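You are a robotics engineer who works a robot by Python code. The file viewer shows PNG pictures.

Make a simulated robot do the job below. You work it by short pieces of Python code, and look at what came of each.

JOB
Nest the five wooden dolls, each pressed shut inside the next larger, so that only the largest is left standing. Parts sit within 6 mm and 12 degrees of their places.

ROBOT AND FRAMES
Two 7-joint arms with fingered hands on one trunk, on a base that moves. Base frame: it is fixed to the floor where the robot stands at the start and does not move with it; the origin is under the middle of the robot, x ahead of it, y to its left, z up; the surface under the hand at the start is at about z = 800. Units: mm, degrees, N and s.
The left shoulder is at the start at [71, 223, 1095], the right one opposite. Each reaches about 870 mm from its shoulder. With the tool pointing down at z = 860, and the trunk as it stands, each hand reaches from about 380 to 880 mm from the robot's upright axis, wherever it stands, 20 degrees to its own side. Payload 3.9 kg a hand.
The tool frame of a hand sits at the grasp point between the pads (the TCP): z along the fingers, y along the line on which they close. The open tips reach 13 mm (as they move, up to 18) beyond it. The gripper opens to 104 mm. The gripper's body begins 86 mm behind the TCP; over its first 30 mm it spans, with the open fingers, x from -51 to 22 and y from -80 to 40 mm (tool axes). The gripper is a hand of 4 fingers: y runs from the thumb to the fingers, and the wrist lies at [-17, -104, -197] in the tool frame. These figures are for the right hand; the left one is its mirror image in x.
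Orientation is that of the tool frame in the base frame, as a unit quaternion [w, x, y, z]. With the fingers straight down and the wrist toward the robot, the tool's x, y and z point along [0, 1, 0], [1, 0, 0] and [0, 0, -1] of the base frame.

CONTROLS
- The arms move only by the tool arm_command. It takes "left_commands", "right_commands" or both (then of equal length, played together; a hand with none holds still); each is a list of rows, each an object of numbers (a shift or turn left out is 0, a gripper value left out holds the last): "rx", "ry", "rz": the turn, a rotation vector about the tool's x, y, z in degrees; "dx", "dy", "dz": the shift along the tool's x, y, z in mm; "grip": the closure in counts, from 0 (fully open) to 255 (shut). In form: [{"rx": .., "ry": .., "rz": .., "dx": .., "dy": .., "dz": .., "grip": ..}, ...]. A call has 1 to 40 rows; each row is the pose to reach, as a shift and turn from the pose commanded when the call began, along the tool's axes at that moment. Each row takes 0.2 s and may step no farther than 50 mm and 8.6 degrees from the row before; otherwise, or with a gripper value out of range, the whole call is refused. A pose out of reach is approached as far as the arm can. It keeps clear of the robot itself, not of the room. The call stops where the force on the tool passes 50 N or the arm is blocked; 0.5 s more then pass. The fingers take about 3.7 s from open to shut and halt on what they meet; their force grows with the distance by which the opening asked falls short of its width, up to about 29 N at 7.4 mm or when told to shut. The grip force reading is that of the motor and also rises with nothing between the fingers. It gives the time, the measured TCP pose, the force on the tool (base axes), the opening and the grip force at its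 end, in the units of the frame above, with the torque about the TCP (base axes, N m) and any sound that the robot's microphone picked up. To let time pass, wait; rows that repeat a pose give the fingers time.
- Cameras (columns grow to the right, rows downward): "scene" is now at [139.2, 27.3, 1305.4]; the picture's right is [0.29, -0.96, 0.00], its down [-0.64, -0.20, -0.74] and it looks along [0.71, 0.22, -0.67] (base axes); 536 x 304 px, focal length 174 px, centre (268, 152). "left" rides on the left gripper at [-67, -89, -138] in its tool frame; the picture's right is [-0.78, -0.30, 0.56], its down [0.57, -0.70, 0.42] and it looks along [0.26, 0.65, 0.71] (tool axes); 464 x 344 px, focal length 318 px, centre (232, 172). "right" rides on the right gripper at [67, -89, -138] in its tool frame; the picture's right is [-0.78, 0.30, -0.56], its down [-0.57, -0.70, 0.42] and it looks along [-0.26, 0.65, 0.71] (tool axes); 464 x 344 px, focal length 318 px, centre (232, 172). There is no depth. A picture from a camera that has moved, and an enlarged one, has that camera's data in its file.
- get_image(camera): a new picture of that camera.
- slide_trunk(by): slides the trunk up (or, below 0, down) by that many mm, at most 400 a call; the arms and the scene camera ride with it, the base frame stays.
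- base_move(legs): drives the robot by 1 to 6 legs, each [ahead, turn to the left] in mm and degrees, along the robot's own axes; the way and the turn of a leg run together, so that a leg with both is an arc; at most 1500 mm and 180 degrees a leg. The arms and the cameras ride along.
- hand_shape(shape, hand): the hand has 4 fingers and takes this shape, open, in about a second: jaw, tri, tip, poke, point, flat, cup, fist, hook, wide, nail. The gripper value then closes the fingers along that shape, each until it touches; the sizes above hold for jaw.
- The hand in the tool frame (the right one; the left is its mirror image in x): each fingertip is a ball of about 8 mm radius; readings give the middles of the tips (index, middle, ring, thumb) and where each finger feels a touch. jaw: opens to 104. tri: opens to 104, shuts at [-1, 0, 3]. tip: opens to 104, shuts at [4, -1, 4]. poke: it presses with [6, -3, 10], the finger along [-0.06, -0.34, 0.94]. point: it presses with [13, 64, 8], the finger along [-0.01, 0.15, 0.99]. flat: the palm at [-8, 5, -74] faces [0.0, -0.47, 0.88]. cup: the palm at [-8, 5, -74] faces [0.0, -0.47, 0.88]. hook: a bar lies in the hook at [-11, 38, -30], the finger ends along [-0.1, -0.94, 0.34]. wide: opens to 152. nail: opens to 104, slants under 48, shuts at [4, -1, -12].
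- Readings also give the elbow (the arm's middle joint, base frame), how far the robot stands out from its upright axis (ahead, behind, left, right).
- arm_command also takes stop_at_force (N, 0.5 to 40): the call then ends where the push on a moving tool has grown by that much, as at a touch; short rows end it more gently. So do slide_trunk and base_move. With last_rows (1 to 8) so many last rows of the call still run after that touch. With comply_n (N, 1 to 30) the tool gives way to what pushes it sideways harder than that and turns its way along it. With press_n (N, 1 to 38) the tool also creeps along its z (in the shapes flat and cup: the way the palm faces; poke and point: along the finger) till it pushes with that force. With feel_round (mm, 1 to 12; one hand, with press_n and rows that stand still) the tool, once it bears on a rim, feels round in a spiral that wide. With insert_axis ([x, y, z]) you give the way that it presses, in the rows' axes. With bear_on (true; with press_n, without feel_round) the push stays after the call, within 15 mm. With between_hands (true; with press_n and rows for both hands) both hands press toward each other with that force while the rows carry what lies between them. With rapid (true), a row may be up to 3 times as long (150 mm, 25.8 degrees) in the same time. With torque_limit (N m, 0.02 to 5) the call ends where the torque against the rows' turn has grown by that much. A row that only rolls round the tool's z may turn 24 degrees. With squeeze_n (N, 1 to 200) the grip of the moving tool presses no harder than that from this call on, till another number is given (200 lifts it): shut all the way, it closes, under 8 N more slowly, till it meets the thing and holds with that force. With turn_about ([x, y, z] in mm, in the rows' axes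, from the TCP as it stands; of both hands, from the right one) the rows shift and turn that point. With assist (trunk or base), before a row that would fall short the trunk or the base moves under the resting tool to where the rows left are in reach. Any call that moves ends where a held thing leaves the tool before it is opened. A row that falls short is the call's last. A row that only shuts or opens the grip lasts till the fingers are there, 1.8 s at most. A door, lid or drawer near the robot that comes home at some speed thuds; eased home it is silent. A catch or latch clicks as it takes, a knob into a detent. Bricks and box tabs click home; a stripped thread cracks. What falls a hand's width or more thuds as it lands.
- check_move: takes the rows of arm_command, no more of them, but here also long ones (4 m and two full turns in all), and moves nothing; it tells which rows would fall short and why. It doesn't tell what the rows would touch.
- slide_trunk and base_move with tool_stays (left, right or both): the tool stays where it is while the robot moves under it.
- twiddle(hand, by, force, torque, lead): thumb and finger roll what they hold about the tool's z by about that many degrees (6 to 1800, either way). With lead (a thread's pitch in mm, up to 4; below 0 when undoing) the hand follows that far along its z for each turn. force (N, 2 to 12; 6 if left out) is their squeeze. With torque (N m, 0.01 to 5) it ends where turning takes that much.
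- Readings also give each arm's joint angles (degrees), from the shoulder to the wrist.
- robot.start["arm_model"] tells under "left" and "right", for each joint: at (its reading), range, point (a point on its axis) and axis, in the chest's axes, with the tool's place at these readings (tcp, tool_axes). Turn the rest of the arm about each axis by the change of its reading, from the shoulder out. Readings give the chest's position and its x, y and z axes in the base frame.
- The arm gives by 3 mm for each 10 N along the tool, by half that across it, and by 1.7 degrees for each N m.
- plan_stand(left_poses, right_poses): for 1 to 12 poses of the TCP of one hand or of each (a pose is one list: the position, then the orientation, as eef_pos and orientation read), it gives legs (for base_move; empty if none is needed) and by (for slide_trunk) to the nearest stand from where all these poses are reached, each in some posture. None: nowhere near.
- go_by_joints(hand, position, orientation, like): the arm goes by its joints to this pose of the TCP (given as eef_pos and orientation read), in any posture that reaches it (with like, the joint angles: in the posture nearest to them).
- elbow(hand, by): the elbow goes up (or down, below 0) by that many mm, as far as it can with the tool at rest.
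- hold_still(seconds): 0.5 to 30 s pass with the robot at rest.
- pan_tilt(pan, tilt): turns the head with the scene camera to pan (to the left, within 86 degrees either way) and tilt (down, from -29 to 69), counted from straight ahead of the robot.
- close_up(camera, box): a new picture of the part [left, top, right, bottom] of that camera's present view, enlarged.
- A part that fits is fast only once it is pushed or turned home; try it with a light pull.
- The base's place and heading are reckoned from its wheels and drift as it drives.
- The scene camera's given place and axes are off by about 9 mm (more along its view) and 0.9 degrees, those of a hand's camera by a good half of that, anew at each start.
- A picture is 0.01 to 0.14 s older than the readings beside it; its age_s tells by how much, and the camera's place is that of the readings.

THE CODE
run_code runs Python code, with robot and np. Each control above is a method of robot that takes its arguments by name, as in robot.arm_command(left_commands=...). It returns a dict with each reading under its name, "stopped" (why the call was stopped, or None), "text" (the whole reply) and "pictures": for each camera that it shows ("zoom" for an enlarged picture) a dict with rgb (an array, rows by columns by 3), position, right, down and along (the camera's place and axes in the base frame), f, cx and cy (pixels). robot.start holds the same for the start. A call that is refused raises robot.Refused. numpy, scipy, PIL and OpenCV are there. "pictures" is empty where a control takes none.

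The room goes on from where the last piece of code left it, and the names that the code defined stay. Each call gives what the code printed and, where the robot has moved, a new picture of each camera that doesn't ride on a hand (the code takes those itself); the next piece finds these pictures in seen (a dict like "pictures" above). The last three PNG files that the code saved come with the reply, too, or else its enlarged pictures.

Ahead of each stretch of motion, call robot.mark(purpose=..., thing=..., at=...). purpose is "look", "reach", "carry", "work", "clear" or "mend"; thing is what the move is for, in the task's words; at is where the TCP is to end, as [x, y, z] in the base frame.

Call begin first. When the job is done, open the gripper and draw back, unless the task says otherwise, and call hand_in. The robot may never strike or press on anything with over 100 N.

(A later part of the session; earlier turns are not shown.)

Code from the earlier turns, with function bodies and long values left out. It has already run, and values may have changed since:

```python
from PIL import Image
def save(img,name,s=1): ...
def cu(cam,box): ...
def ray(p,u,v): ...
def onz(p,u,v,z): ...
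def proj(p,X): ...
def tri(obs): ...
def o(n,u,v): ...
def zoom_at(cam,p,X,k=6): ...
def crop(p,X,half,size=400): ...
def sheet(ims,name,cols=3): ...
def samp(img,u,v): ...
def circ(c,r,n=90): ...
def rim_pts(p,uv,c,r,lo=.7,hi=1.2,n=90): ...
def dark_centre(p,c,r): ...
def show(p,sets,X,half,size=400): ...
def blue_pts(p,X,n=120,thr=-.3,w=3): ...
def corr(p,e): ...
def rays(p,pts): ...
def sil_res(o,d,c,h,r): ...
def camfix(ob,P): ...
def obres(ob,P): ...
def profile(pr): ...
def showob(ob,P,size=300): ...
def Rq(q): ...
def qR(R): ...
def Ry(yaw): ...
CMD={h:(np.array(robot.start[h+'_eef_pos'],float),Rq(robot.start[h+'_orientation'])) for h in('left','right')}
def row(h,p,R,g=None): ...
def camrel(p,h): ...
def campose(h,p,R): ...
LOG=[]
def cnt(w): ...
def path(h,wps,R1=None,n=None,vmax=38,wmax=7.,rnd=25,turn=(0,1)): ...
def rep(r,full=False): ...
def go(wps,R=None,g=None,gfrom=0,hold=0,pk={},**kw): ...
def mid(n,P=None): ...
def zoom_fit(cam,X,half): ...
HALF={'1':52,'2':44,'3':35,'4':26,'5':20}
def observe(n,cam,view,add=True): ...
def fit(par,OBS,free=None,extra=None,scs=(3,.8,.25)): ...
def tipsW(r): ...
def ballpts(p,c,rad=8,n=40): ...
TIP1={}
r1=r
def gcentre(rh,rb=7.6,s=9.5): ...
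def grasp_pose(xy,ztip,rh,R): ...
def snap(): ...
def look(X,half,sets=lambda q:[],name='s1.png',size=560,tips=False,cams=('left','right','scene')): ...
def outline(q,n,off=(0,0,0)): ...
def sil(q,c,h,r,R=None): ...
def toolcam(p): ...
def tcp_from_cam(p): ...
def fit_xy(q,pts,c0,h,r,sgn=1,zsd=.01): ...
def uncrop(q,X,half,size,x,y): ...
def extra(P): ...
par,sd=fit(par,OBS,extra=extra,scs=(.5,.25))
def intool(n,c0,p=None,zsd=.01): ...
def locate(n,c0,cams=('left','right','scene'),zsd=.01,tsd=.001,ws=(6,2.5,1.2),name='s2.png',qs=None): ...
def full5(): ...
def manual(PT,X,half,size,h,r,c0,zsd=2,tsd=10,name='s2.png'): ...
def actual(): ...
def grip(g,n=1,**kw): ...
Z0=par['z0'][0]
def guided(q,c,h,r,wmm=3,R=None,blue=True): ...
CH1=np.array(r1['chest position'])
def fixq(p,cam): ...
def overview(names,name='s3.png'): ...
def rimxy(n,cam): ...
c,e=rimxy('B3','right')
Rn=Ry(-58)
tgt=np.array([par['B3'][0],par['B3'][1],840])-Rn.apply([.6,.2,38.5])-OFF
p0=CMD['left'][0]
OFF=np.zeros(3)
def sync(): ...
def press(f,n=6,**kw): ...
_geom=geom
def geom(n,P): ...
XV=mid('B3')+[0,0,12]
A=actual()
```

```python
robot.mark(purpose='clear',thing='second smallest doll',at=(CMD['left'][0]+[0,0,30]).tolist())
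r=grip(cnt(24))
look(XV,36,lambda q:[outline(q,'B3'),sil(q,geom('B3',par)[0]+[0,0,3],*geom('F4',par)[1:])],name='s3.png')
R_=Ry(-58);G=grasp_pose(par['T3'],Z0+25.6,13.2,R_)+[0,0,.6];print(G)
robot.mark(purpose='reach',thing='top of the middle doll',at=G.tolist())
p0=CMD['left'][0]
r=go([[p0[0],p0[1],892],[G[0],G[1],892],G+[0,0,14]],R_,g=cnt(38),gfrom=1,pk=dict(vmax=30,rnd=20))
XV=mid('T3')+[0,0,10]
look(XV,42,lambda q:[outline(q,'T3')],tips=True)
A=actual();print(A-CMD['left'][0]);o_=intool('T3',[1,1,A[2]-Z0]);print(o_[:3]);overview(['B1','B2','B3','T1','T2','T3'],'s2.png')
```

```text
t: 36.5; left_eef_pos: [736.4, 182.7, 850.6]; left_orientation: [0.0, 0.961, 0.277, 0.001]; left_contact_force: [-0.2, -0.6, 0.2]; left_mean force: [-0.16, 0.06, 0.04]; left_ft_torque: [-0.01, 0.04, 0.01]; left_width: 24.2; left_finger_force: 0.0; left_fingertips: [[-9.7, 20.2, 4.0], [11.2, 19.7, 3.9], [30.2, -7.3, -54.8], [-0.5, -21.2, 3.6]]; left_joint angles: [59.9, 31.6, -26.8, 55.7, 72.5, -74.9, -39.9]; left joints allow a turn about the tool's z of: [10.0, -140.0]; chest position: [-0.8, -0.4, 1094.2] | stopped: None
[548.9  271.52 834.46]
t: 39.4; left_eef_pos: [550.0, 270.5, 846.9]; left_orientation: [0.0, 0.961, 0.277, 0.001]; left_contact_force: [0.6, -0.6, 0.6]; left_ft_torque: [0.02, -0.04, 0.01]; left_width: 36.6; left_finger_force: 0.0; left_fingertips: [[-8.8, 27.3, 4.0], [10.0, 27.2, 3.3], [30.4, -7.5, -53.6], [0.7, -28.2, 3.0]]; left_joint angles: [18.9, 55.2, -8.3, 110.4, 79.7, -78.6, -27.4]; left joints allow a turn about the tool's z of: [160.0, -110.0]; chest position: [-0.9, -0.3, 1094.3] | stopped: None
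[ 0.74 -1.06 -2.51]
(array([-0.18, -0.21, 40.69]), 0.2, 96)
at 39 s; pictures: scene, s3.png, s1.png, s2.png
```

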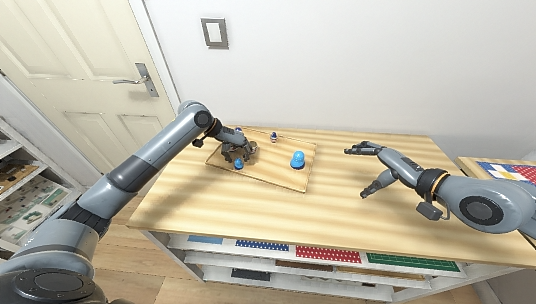

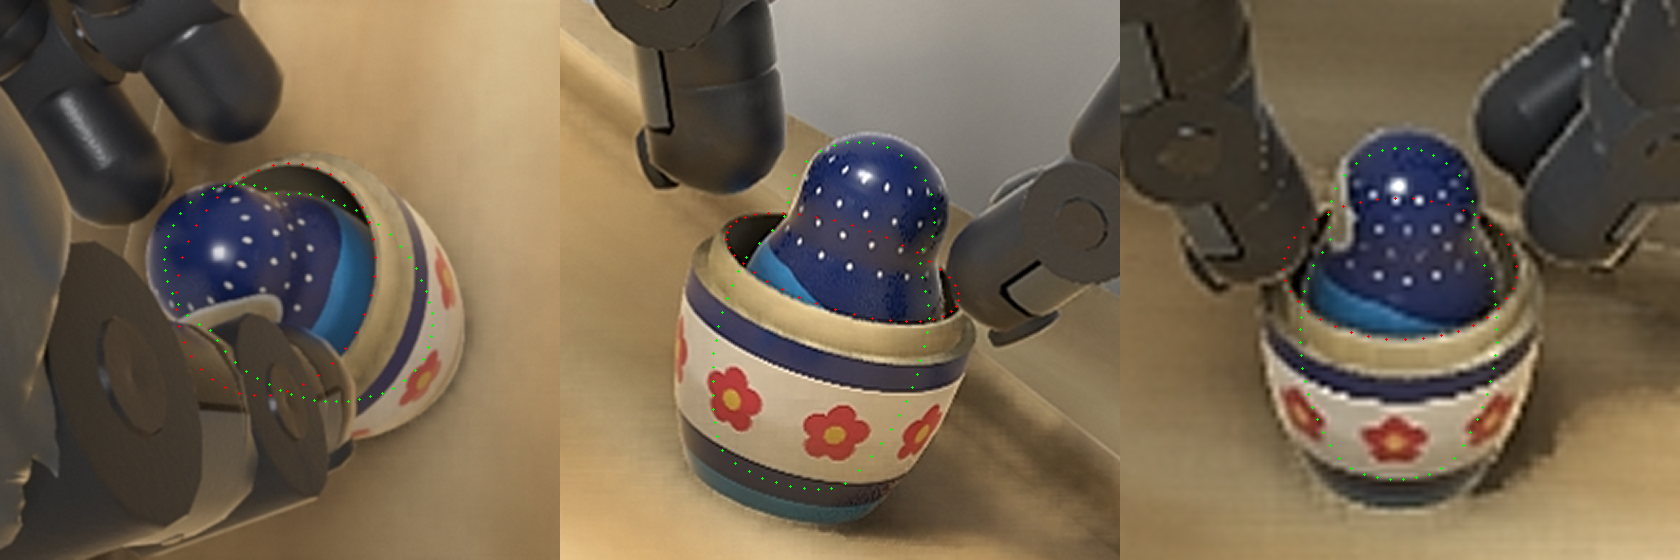

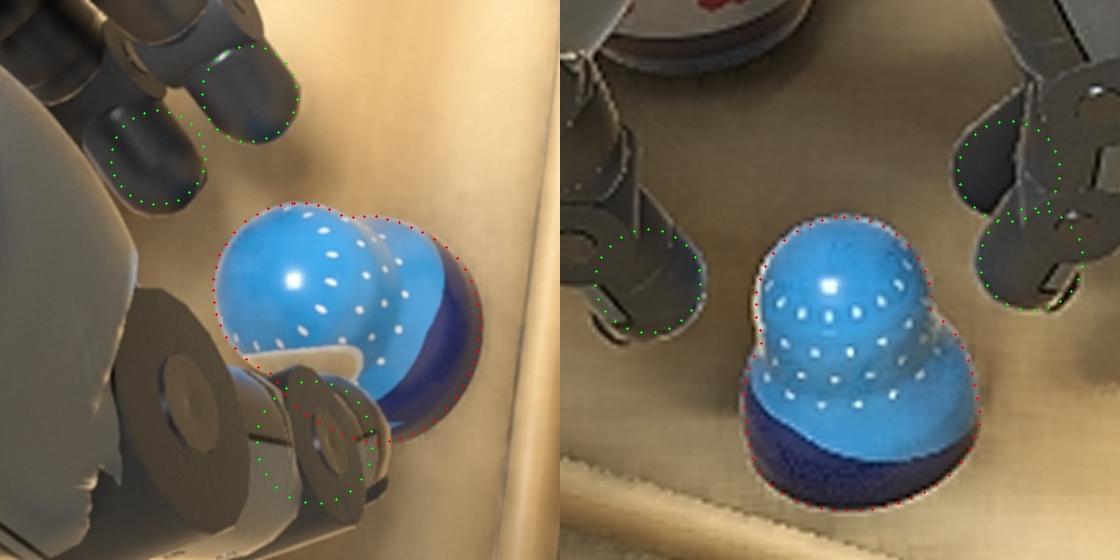

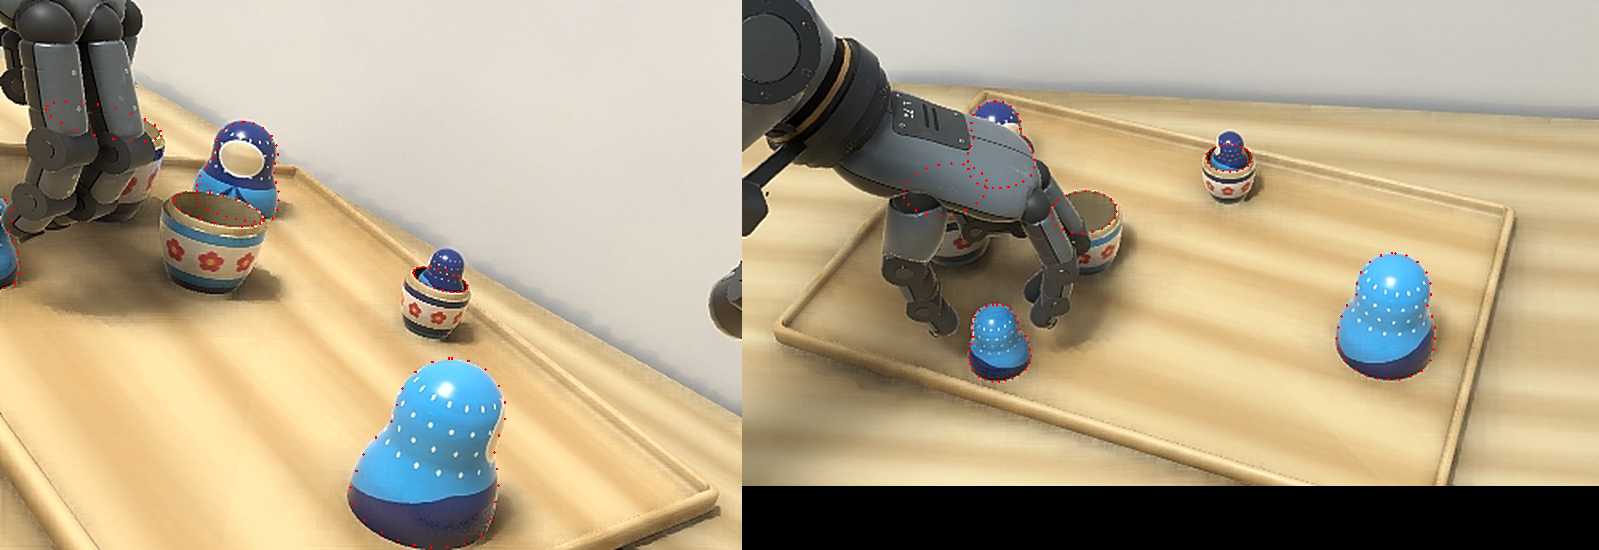

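```python
sync()
r=go([CMD['left'][0]+R_.apply([-.8,-.2,11.6])],g=cnt(31),pk=dict(vmax=6))
r=grip(255,2,squeeze_n=9)
look(XV,42,lambda q:[outline(q,'T3')],tips=True)
A=actual();print(A,A-CMD['left'][0]);x=locate('T3',geom('T3',par)[0],cams=('left','scene'),zsd=.5,tsd=5,ws=(3,1.5,1))
```

```text
t: 40.3; left_eef_pos: [549.6, 270.4, 835.7]; left_orientation: [0.0, 0.961, 0.277, 0.001]; left_contact_force: [-0.1, -0.3, -0.1]; left_ft_torque: [0.01, 0.02, -0.02]; left_width: 30.9; left_finger_force: 0.0; left_fingertips: [[-9.1, 23.2, 3.7], [10.6, 22.5, 3.6], [29.9, -6.7, -55.2], [-0.4, -19.8, 1.7]]; left_joint angles: [17.9, 54.8, -8.7, 110.2, 79.0, -77.6, -28.2]; left joints allow a turn about the tool's z of: [160.0, -110.0]; chest position: [-0.9, -0.3, 1094.3] | stopped: None
t: 42.0; left_eef_pos: [550.0, 270.1, 836.2]; left_orientation: [0.0, 0.961, 0.277, 0.001]; left_contact_force: [-0.2, -0.2, -0.7]; left_mean force: [-0.22, 0.03, 0.4]; left_ft_torque: [-0.01, 0.02, 0.01]; left_width: 18.4; left_finger_force: 9.3; left_fingertips: [[-7.6, 18.1, 4.2], [10.3, 15.6, 4.1], [28.9, -7.2, -61.3], [0.0, -16.3, 3.3]]; left_touch: [[-5.3, 12.3, 4.4], [8.9, 11.1, 3.7], -, [-1.0, -10.5, 3.0]]; left_joint angles: [18.0, 54.8, -8.8, 110.2, 79.0, -77.6, -28.2]; left joints allow a turn about the tool's z of: [160.0, -110.0]; chest position: [-0.9, -0.4, 1094.3] | stopped: None
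[549.64 270.56 835.7 ] [0.78 0.35 1.35]
T3 base centre [551.12 270.84 805.22] lean x,y [-1.71 -2.17] {'left': (55, 0.13), 'scene': (78, 0.31)}
at 42 s; pictures: scene, s1.png, s2.png
```

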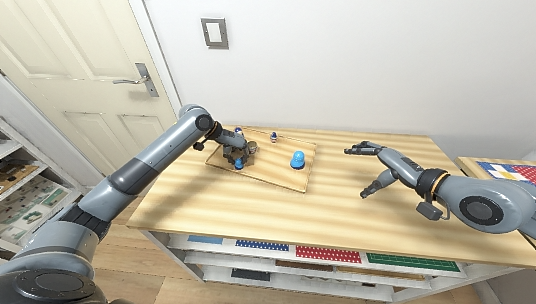

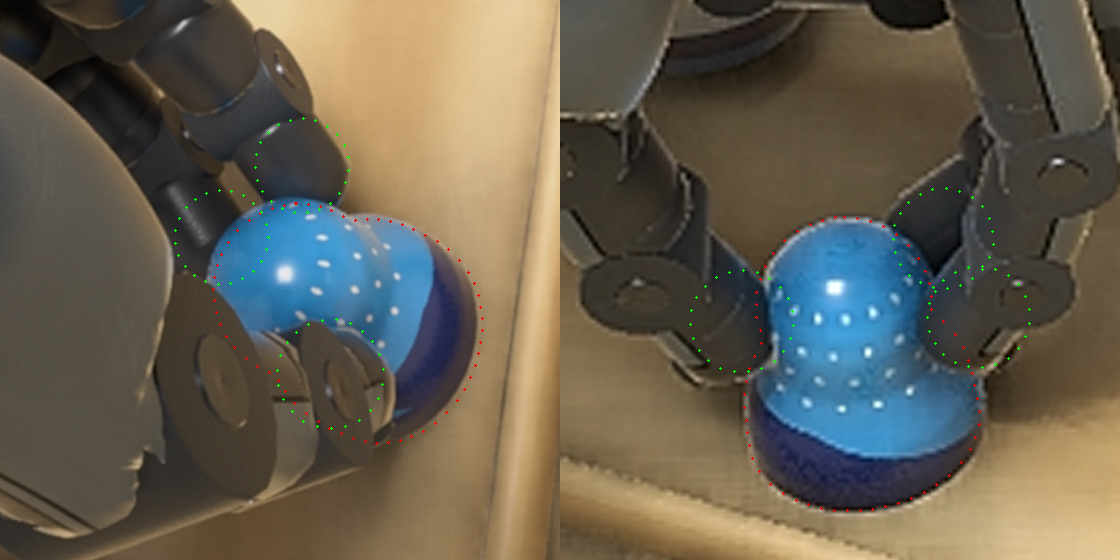

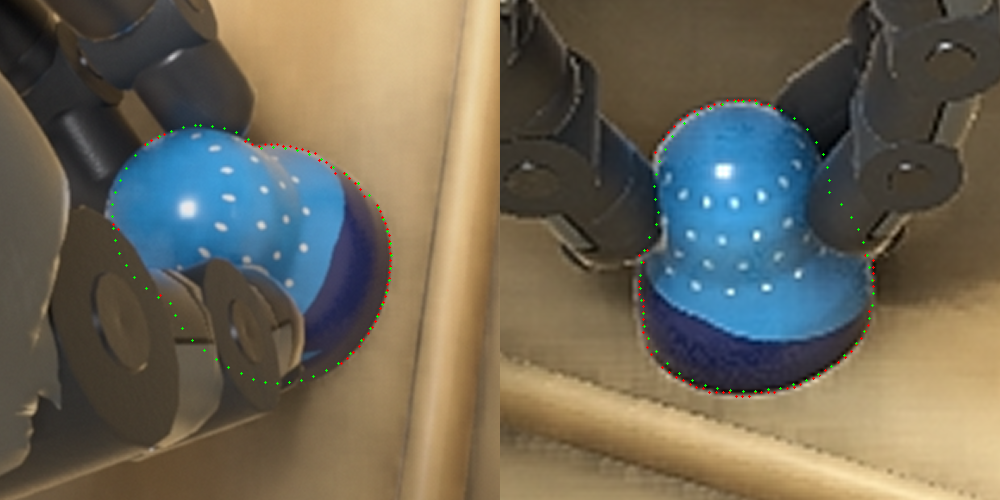

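```python
sync()
tgt=np.array([par['B3'][0],par['B3'][1],843])-R_.apply([1,.4,30.4])
robot.mark(purpose='carry',thing='top of the middle doll',at=(tgt-[0,0,10]).tolist())
p0=CMD['left'][0]
r=go([[p0[0],p0[1],903],[tgt[0],tgt[1],903],tgt],R_,squeeze_n=15,pk=dict(vmax=27,rnd=16))
XV=mid('B3')+[0,0,24]
look(XV,42,lambda q:[outline(q,'B3')])
A=actual();print(A,A-CMD['left'][0]);x=locate('T3',[par['B3'][0],par['B3'][1],A[2]-30.4],zsd=1,tsd=5,ws=(3,1.5,1))
```

```text
t: 45.3; left_eef_pos: [735.0, 183.1, 873.1]; left_orientation: [-0.001, 0.961, 0.277, 0.001]; left_contact_force: [-1.2, -0.3, -0.6]; left_ft_torque: [-0.01, 0.03, 0.02]; left_width: 17.5; left_finger_force: 14.9; left_fingertips: [[-7.6, 18.1, 4.2], [10.3, 15.6, 4.1], [30.1, -4.5, -64.0], [0.0, -16.3, 3.3]]; left_touch: [[-5.8, 13.3, 3.9], [9.3, 9.8, 3.9], -, [-0.9, -11.4, 3.0]]; left_joint angles: [60.9, 33.7, -27.6, 58.4, 74.1, -76.4, -37.6]; left joints allow a turn about the tool's z of: [10.0, -140.0]; chest position: [-0.7, -0.6, 1094.3] | stopped: None
[735.04 183.31 871.75] [-0.29 -0.73 -1.65]
T3 base centre [736.06 183.88 842.  ] lean x,y [-2.39 -0.86] {'left': (45, 0.16), 'right': (36, 0.21), 'scene': (34, 0.52)}
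at 45 s; pictures: scene, s1.png, s2.png
```

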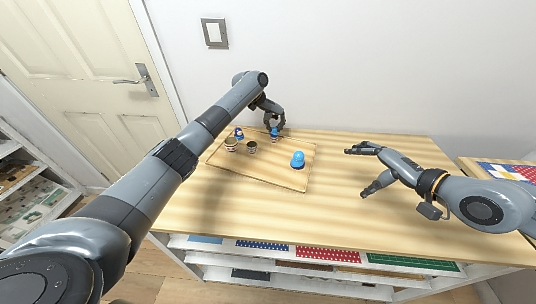

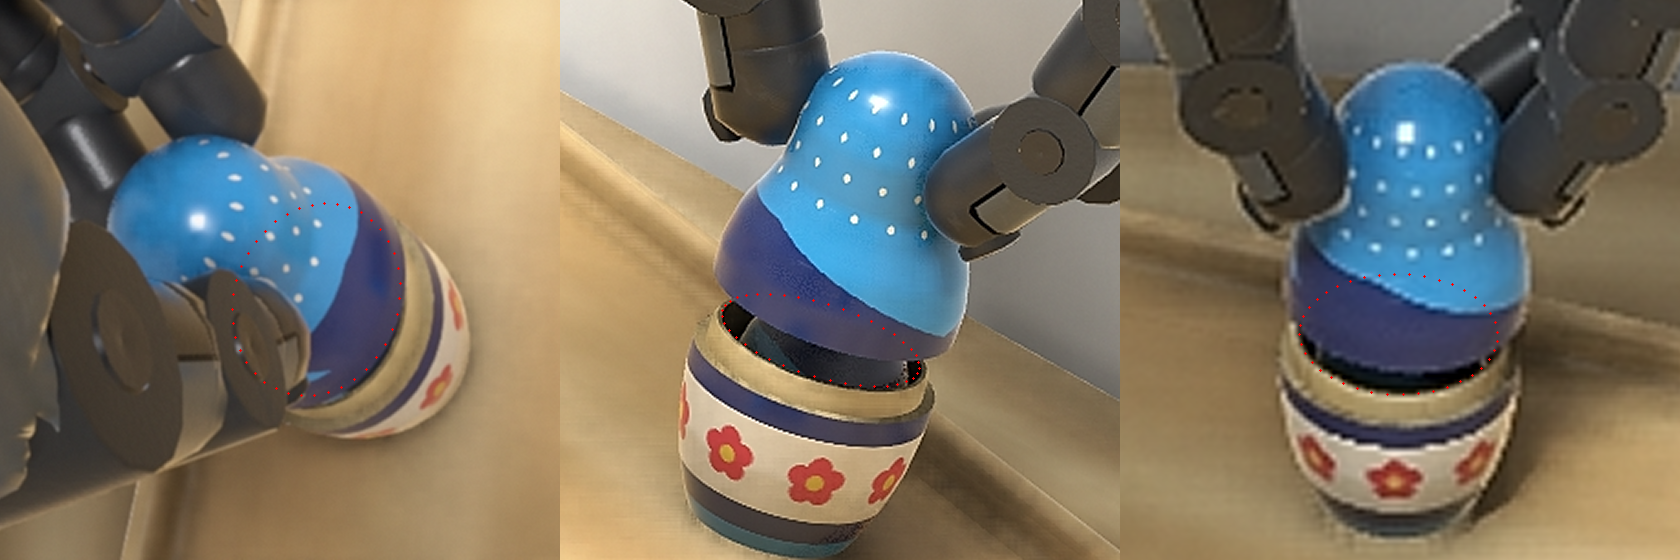

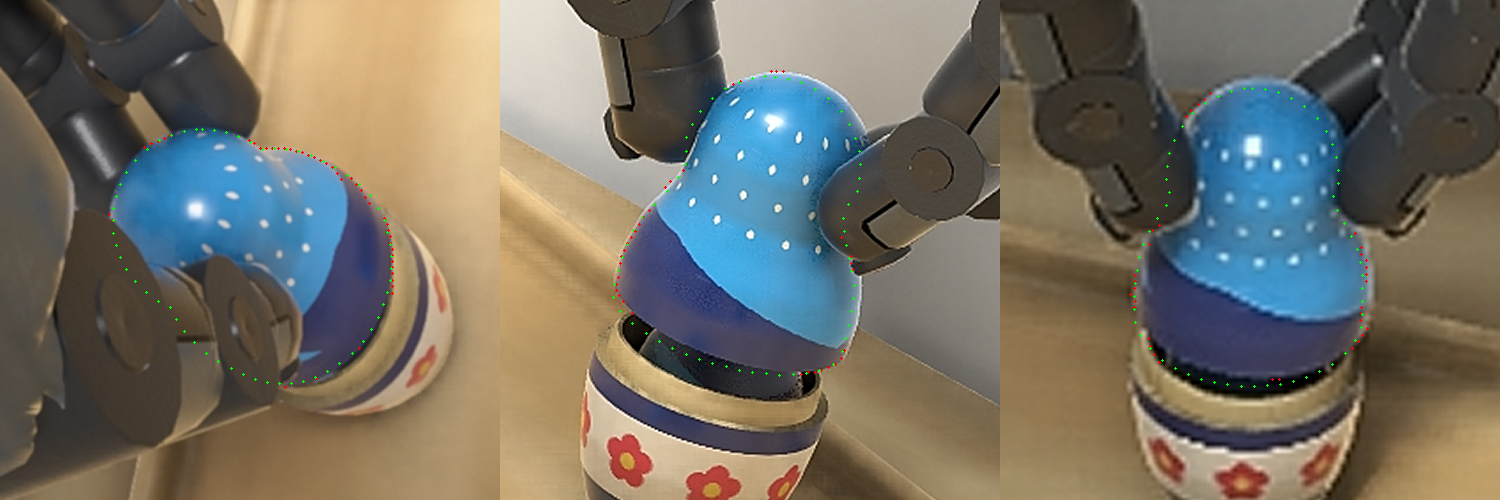

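```python
sync()
robot.mark(purpose='work',thing='middle doll, pressed shut',at=[735,184,861])
p0=CMD['left'][0]
r=go([p0+[0,.3,-9.6]],stop_at_force=4,pk=dict(vmax=1.8))
XV=mid('B3')+[0,0,16]
look(XV,38)
A=actual();print(A,A-CMD['left'][0])
```

```text
t: 47.4; left_eef_pos: [733.9, 184.0, 865.2]; left_orientation: [0.0, 0.961, 0.277, 0.002]; left_contact_force: [-0.6, -0.7, 1.5]; left_ft_torque: [-0.01, -0.02, 0.04]; left_width: 17.7; left_finger_force: 14.7; left_fingertips: [[-7.8, 16.8, 4.0], [10.3, 15.6, 4.1], [30.1, -4.5, -64.0], [-0.7, -16.8, 3.2]]; left_touch: [[-6.0, 12.6, 3.9], [8.5, 11.0, 6.2], -, [-1.6, -10.1, 2.5]]; left_joint angles: [60.3, 33.4, -27.7, 57.9, 74.0, -75.6, -38.3]; left joints allow a turn about the tool's z of: [10.0, -140.0]; chest position: [-1.1, -0.6, 1094.3] | stopped: None
[734.19 184.01 864.45] [-0.85  0.4   2.3 ]
at 47 s; pictures: scene, s1.png
```

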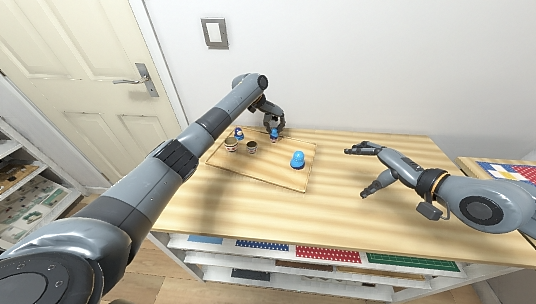

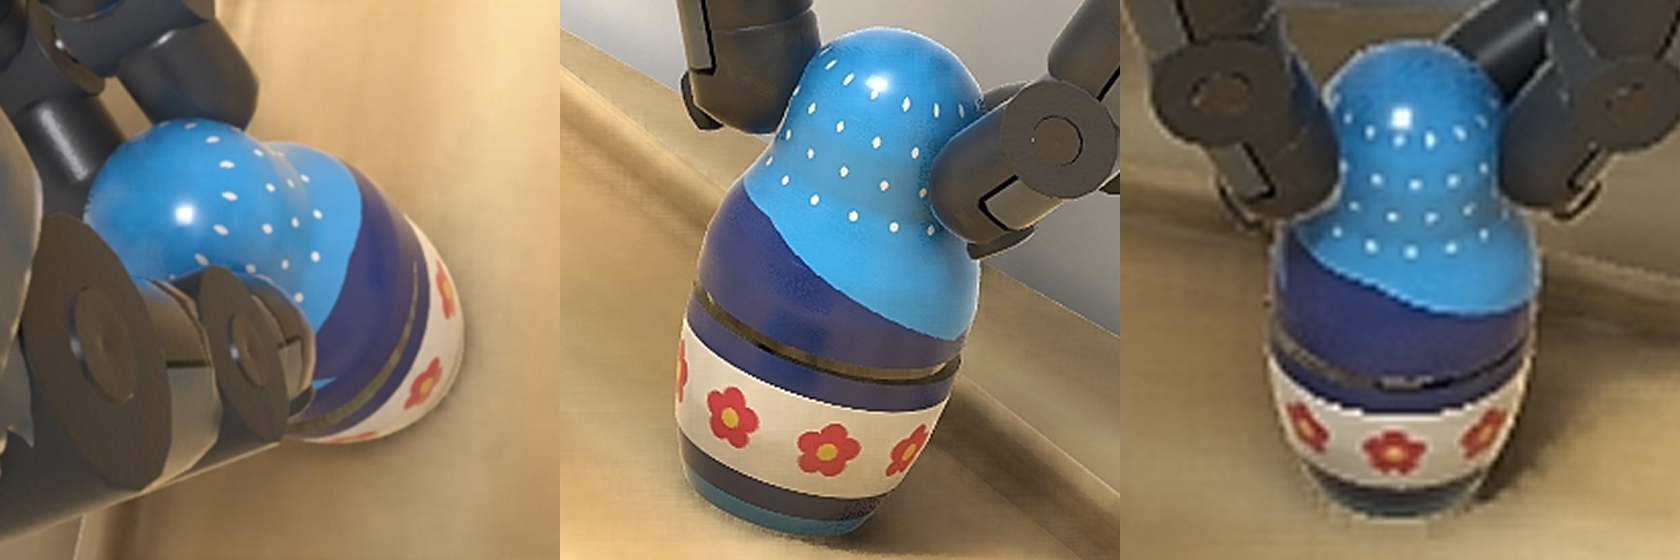

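```python
r=press(15,7)
look(XV,38)
A=actual();print(A,A-CMD['left'][0]);overview(['B1','B2','T1','T2'],'s2.png')
```

```text
t: 48.9; left_eef_pos: [735.5, 182.6, 860.0]; left_orientation: [0.003, 0.961, 0.278, 0.007]; left_contact_force: [0.5, 0.7, 13.9]; left_mean force: [0.45, 0.26, 8.9]; left_ft_torque: [-0.03, -0.04, -0.01]; left_width: 18.8; left_finger_force: 14.9; left_fingertips: [[-7.8, 16.8, 4.0], [10.3, 14.4, 3.1], [30.1, -4.5, -64.0], [-0.7, -16.8, 3.2]]; left_touch: [[-6.0, 12.0, 4.2], [7.4, 10.3, 7.1], -, [-0.8, -10.7, 3.2]]; left_joint angles: [59.9, 33.0, -27.7, 57.3, 73.8, -74.6, -39.1]; left joints allow a turn about the tool's z of: [10.0, -140.0]; chest position: [-2.2, -0.7, 1095.3]; heard: snap | stopped: None
[734.69 183.21 858.4 ] [-0.35 -0.4   5.35]
at 49 s; pictures: scene, s1.png, s2.png
```

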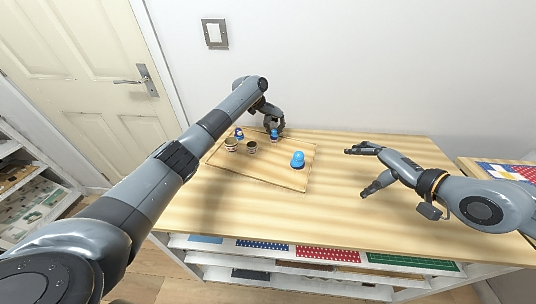

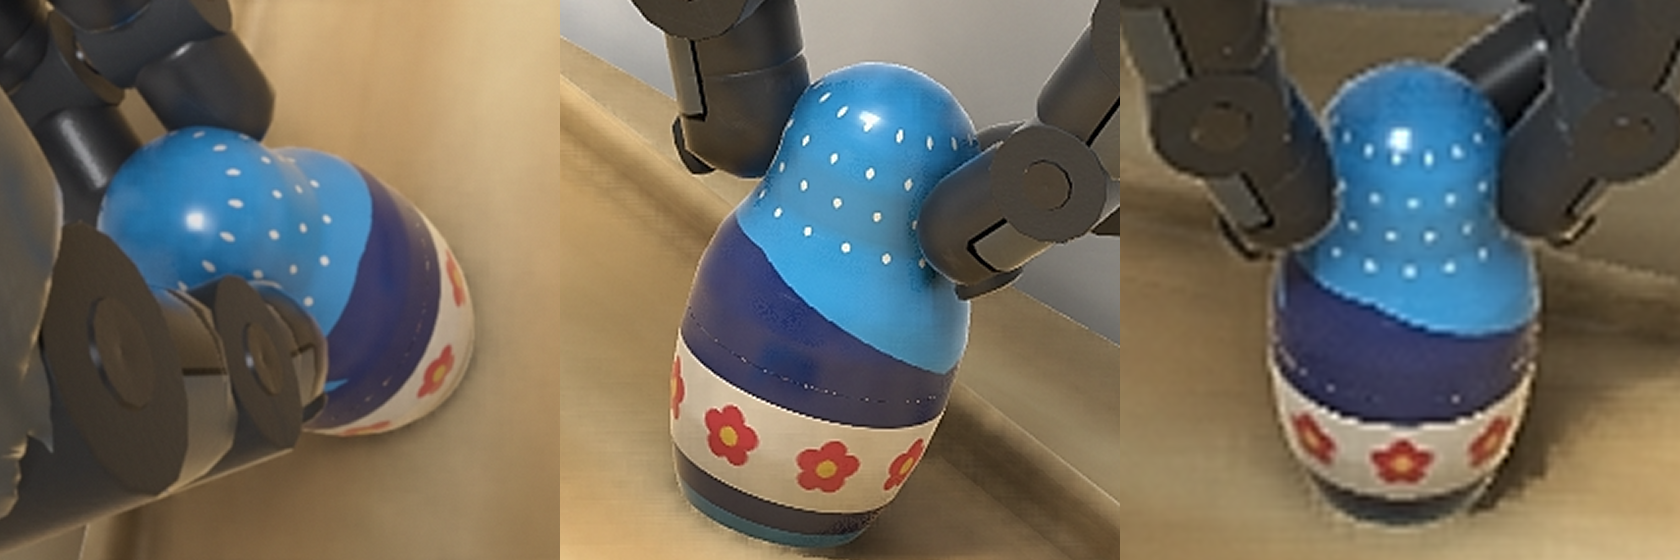

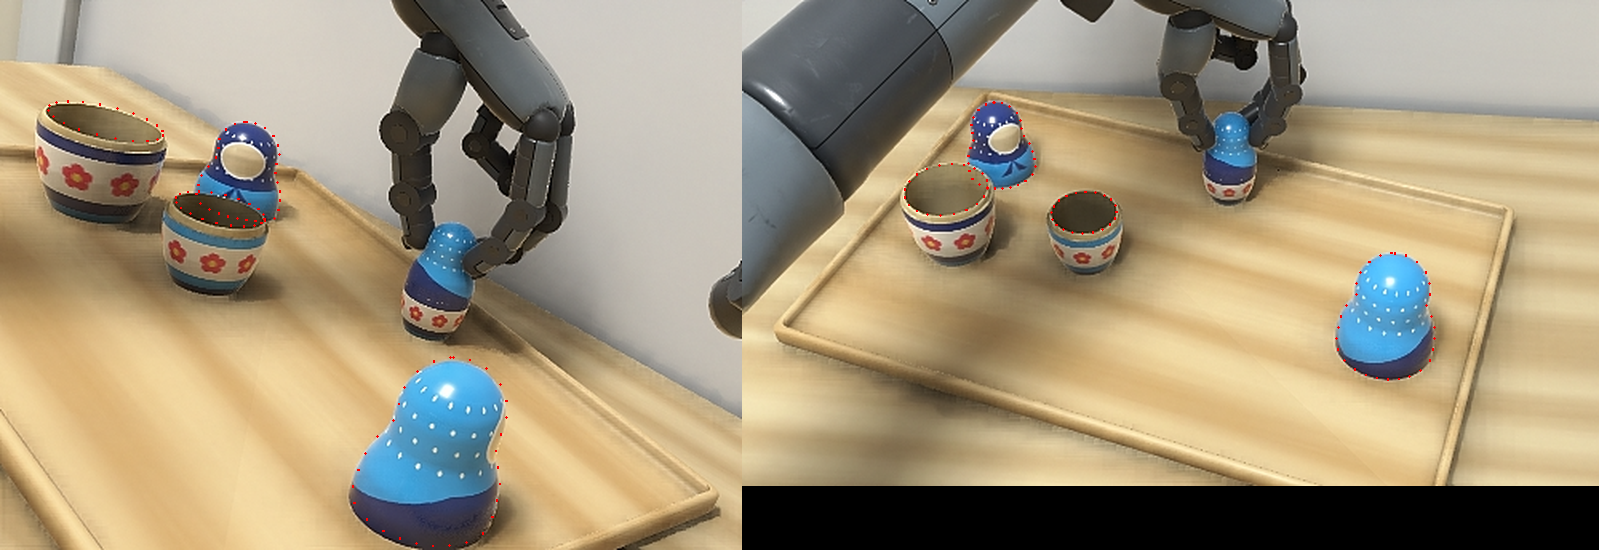

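```python
R_=Ry(-50)
tgt=np.array([par['B2'][0],par['B2'][1],850])-R_.apply([1,.2,55])
robot.mark(purpose='carry',thing='middle doll',at=(tgt-[0,0,41]).tolist())
p0=CMD['left'][0]
r=go([[p0[0],p0[1],921],[tgt[0],tgt[1],921],tgt],R_,pk=dict(vmax=24,turn=(.3,.9),rnd=18))
XV=mid('B2')+[0,0,36]
look(XV,56,lambda q:[outline(q,'B2')])
A=actual();print(A,A-CMD['left'][0]);x=locate('F3',[par['B2'][0],par['B2'][1],A[2]-55],zsd=1.5,tsd=5,ws=(3,1.5,1))
print(par['B2'])
for cam in('left','right','scene'): print(cam,rimxy('B2',cam))
```

```text
t: 51.5; left_eef_pos: [644.9, 254.2, 900.3]; left_orientation: [-0.001, 0.939, 0.343, 0.001]; left_contact_force: [-1.1, -0.9, 0.3]; left_ft_torque: [0.01, 0.01, 0.0]; left_width: 17.6; left_finger_force: 14.5; left_fingertips: [[-7.8, 16.8, 4.0], [10.6, 16.7, 4.4], [30.1, -4.5, -64.0], [1.4, -16.4, 2.3]]; left_touch: [[-5.1, 12.2, 3.8], [7.5, 10.9, 4.1], -, [1.1, -10.9, 2.8]]; left_joint angles: [39.8, 49.1, -16.1, 92.7, 74.0, -81.1, -21.1]; left joints allow a turn about the tool's z of: [80.0, -110.0]; chest position: [-0.1, 1.0, 1095.2] | stopped: None
[643.92 254.44 899.55] [-1.32  2.04 -5.45]
F3 base centre [649.8  251.93 844.06] lean x,y [-5.76  3.27] {'left': (45, 0.32), 'right': (29, 0.1), 'scene': (37, 0.46)}
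[646.13 252.89  39.84  20.28]
left (array([644.96, 252.79, 805.26]), np.float64(0.12568423639520332))
right (array([645.8 , 253.5 , 805.26]), np.float64(0.10906174467955745))
scene (array([646.82, 253.18, 805.26]), np.float64(0.33854711086654127))
at 52 s; pictures: scene, s1.png, s2.png
```

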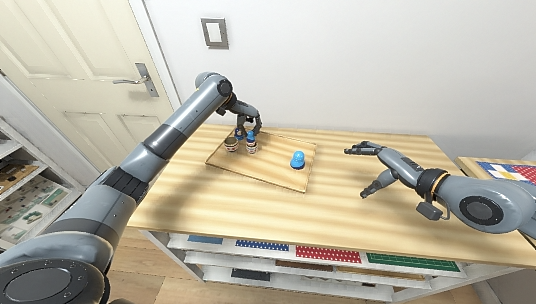

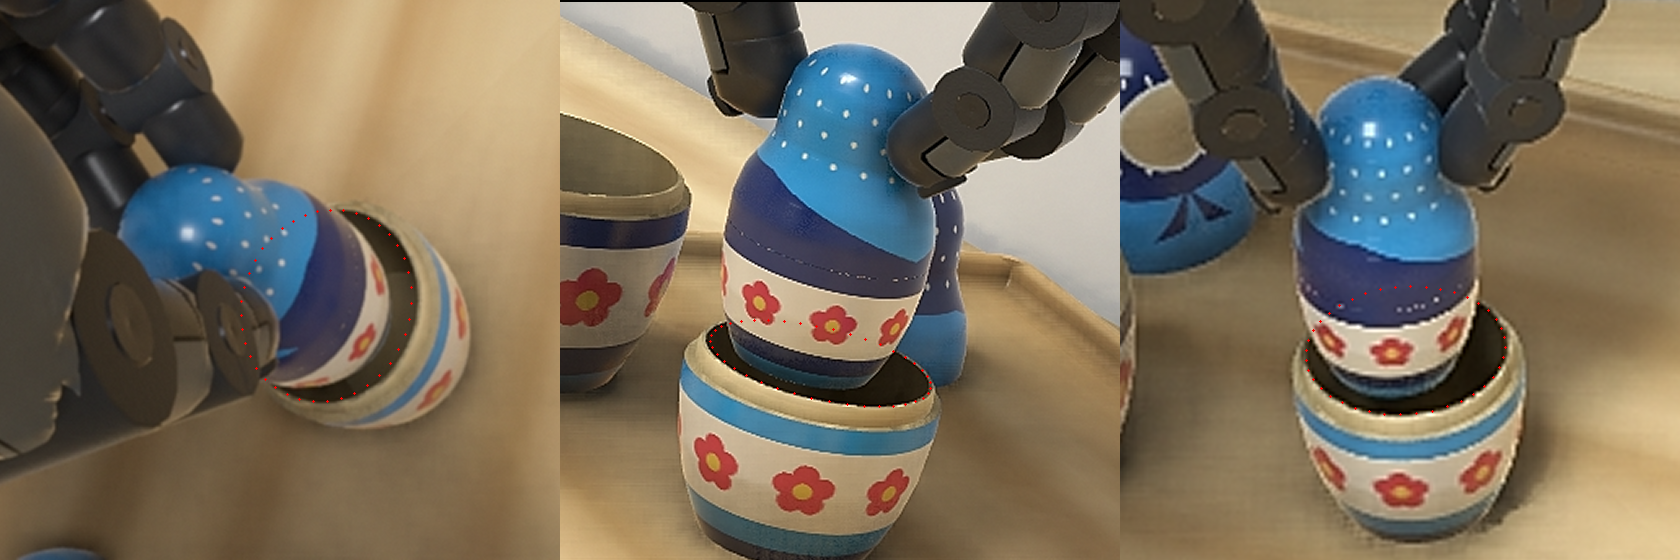

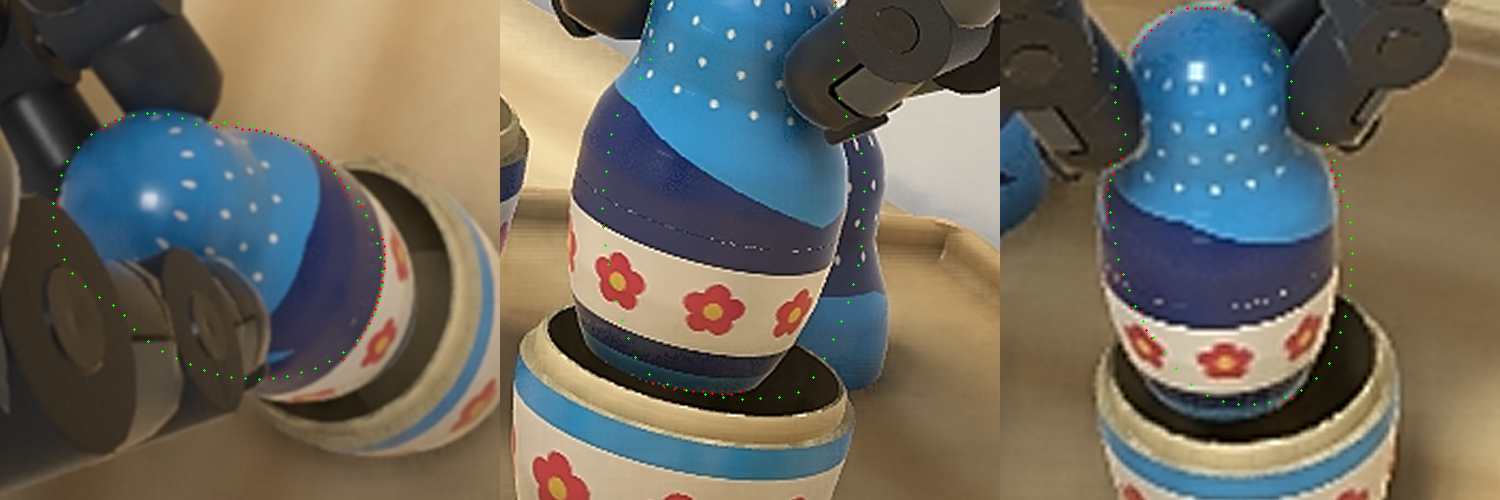

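```python
_,hF,rF=geom('F3',par)
x=manual(dict(left=[(120,228),(130,192),(160,169),(190,165),(280,181),(320,200),(360,235),(386,280),(389,315),(375,350),(340,379),(300,390)],
right=[(850,44),(820,50),(795,72),(885,51),(913,72),(750,158),(732,195),(723,240),(722,290),(728,335),(735,356),(770,377),(820,389),(860,385),(885,360),(910,325),(928,275),(935,235)],
scene=[(1380,76),(1345,87),(1415,88),(1294,230),(1295,280),(1305,335),(1325,372),(1385,398),(1440,383),(1466,340),(1479,280),(1478,220)]),XV,56,560,hF,rF,[645,254,845])
```

```text
[642.42 254.82 844.08   1.82  -0.86] [-0.46  0.18 -0.09 -0.69  0.26 -0.01 -0.63  0.14  0.2   0.21  0.33 -0.42 -0.7   0.54  1.59 -0.2   0.3  -0.08  0.01 -0.36  0.32  1.27  0.66  0.51  0.48  0.39
  0.18 -0.25 -0.69  1.17  3.3   2.26  1.9   0.81  0.26  0.44  0.21  0.26  1.45  1.17 -0.74 -0.18  0.68  0.83  1.56]
at 52 s; pictures: s2.png
```

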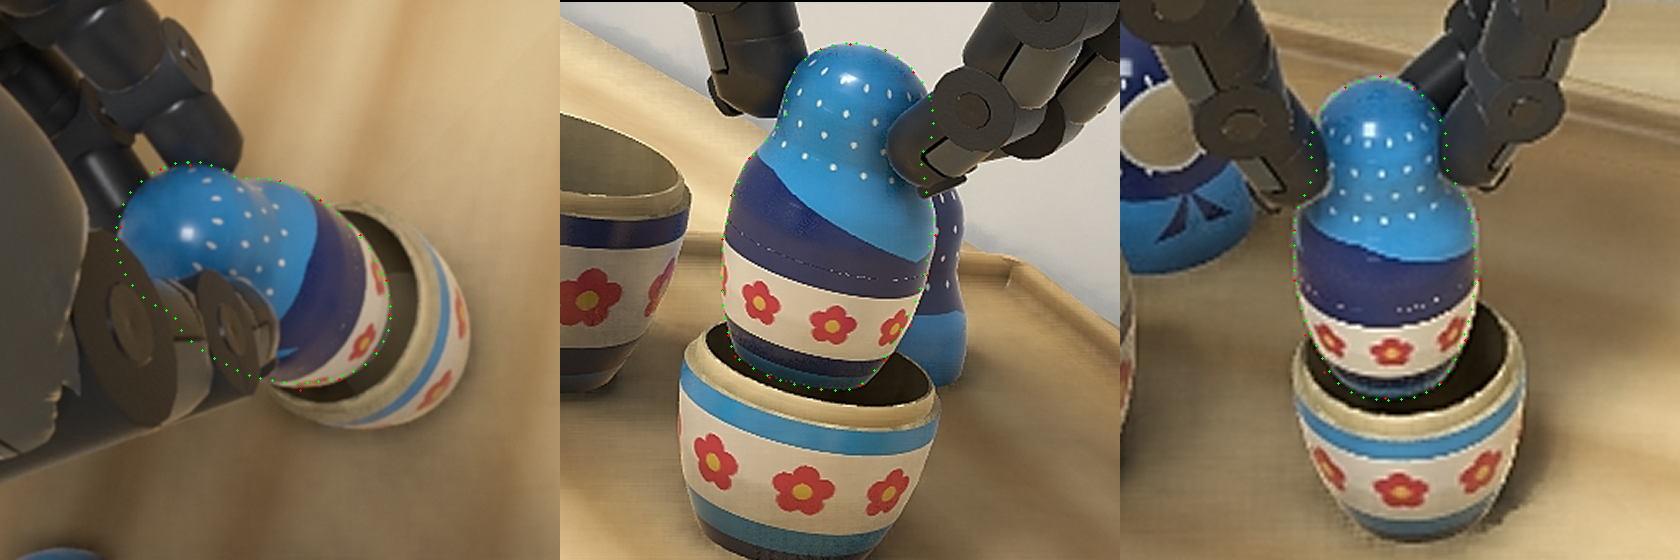

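```python
sync();p0=CMD['left'][0];dA=x[:3]-p0
r=go([p0+[2.4,-1.2,-4],p0+[2.4,-1.2,-13]],stop_at_force=2.5,pk=dict(vmax=5,rnd=2))
XV=mid('B2')+[0,0,24]
look(XV,46,lambda q:[outline(q,'B2'),sil(q,np.array([645.9,253.1,831]),hF,rF)])
A=actual();print(A,A-CMD['left'][0],A+dA)
```

```text
t: 52.9; left_eef_pos: [647.7, 252.2, 888.3]; left_orientation: [-0.001, 0.939, 0.343, 0.001]; left_contact_force: [0.9, 0.2, 0.2]; left_ft_torque: [0.02, 0.0, -0.01]; left_width: 16.7; left_finger_force: 14.6; left_fingertips: [[-7.8, 16.8, 4.0], [10.6, 16.7, 4.4], [30.1, -4.5, -64.0], [-0.2, -17.5, 2.8]]; left_touch: [[-6.7, 13.3, 4.5], [8.7, 10.8, 4.0], -, [0.3, -10.8, 3.2]]; left_joint angles: [39.6, 48.2, -17.1, 91.5, 73.2, -79.9, -21.8]; left joints allow a turn about the tool's z of: [70.0, -110.0]; chest position: [-0.0, 1.0, 1095.2] | stopped: None
[647.87 251.69 887.25] [ 1.55 -1.55  0.7 ] [646.37 252.07 831.78]
at 53 s; pictures: scene, s1.png
```

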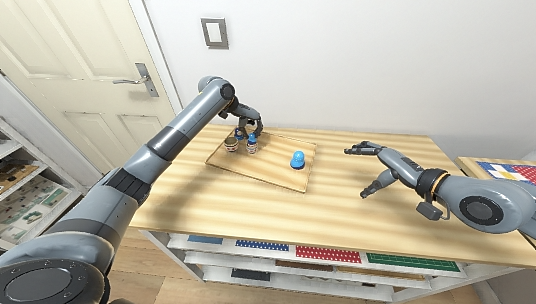

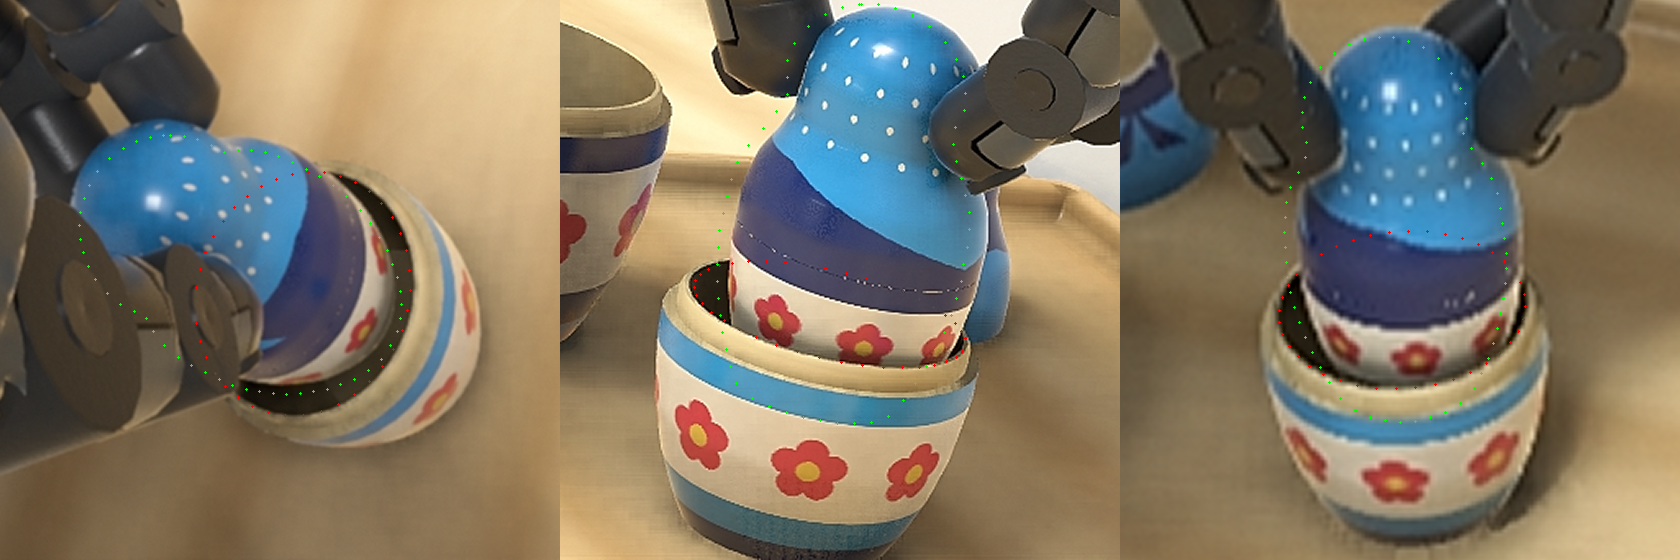

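```python
sync();p0=CMD['left'][0]
r=go([p0+[-.9,.9,-3],p0+[-.9,.9,-22.5]],stop_at_force=2.5,pk=dict(vmax=4,rnd=1.5))
XV=mid('B2')+[0,0,16]
look(XV,46,lambda q:[outline(q,'B2'),sil(q,np.array([645.9,253.1,809.3]),hF,rF)])
A=actual();print(A,A-CMD['left'][0],A+dA);overview(['B1','T1','T2'],'s2.png')
```

```text
t: 54.8; left_eef_pos: [645.7, 253.5, 866.7]; left_orientation: [-0.001, 0.939, 0.343, 0.001]; left_contact_force: [0.3, 0.2, -0.2]; left_ft_torque: [0.01, -0.01, 0.01]; left_width: 16.7; left_finger_force: 14.8; left_fingertips: [[-7.8, 16.8, 4.0], [10.6, 16.7, 4.4], [30.1, -4.5, -64.0], [-0.2, -17.5, 2.8]]; left_touch: [[-5.4, 13.5, 3.7], [8.5, 11.5, 4.0], -, [-0.3, -10.7, 3.3]]; left_joint angles: [37.6, 47.6, -17.6, 91.3, 72.4, -78.0, -23.0]; left joints allow a turn about the tool's z of: [70.0, -200.0]; chest position: [-0.0, 1.0, 1095.2] | stopped: None
[646.32 253.74 865.75] [-0.65  1.15  1.  ] [644.82 254.12 810.28]
at 55 s; pictures: scene, s1.png, s2.png
```

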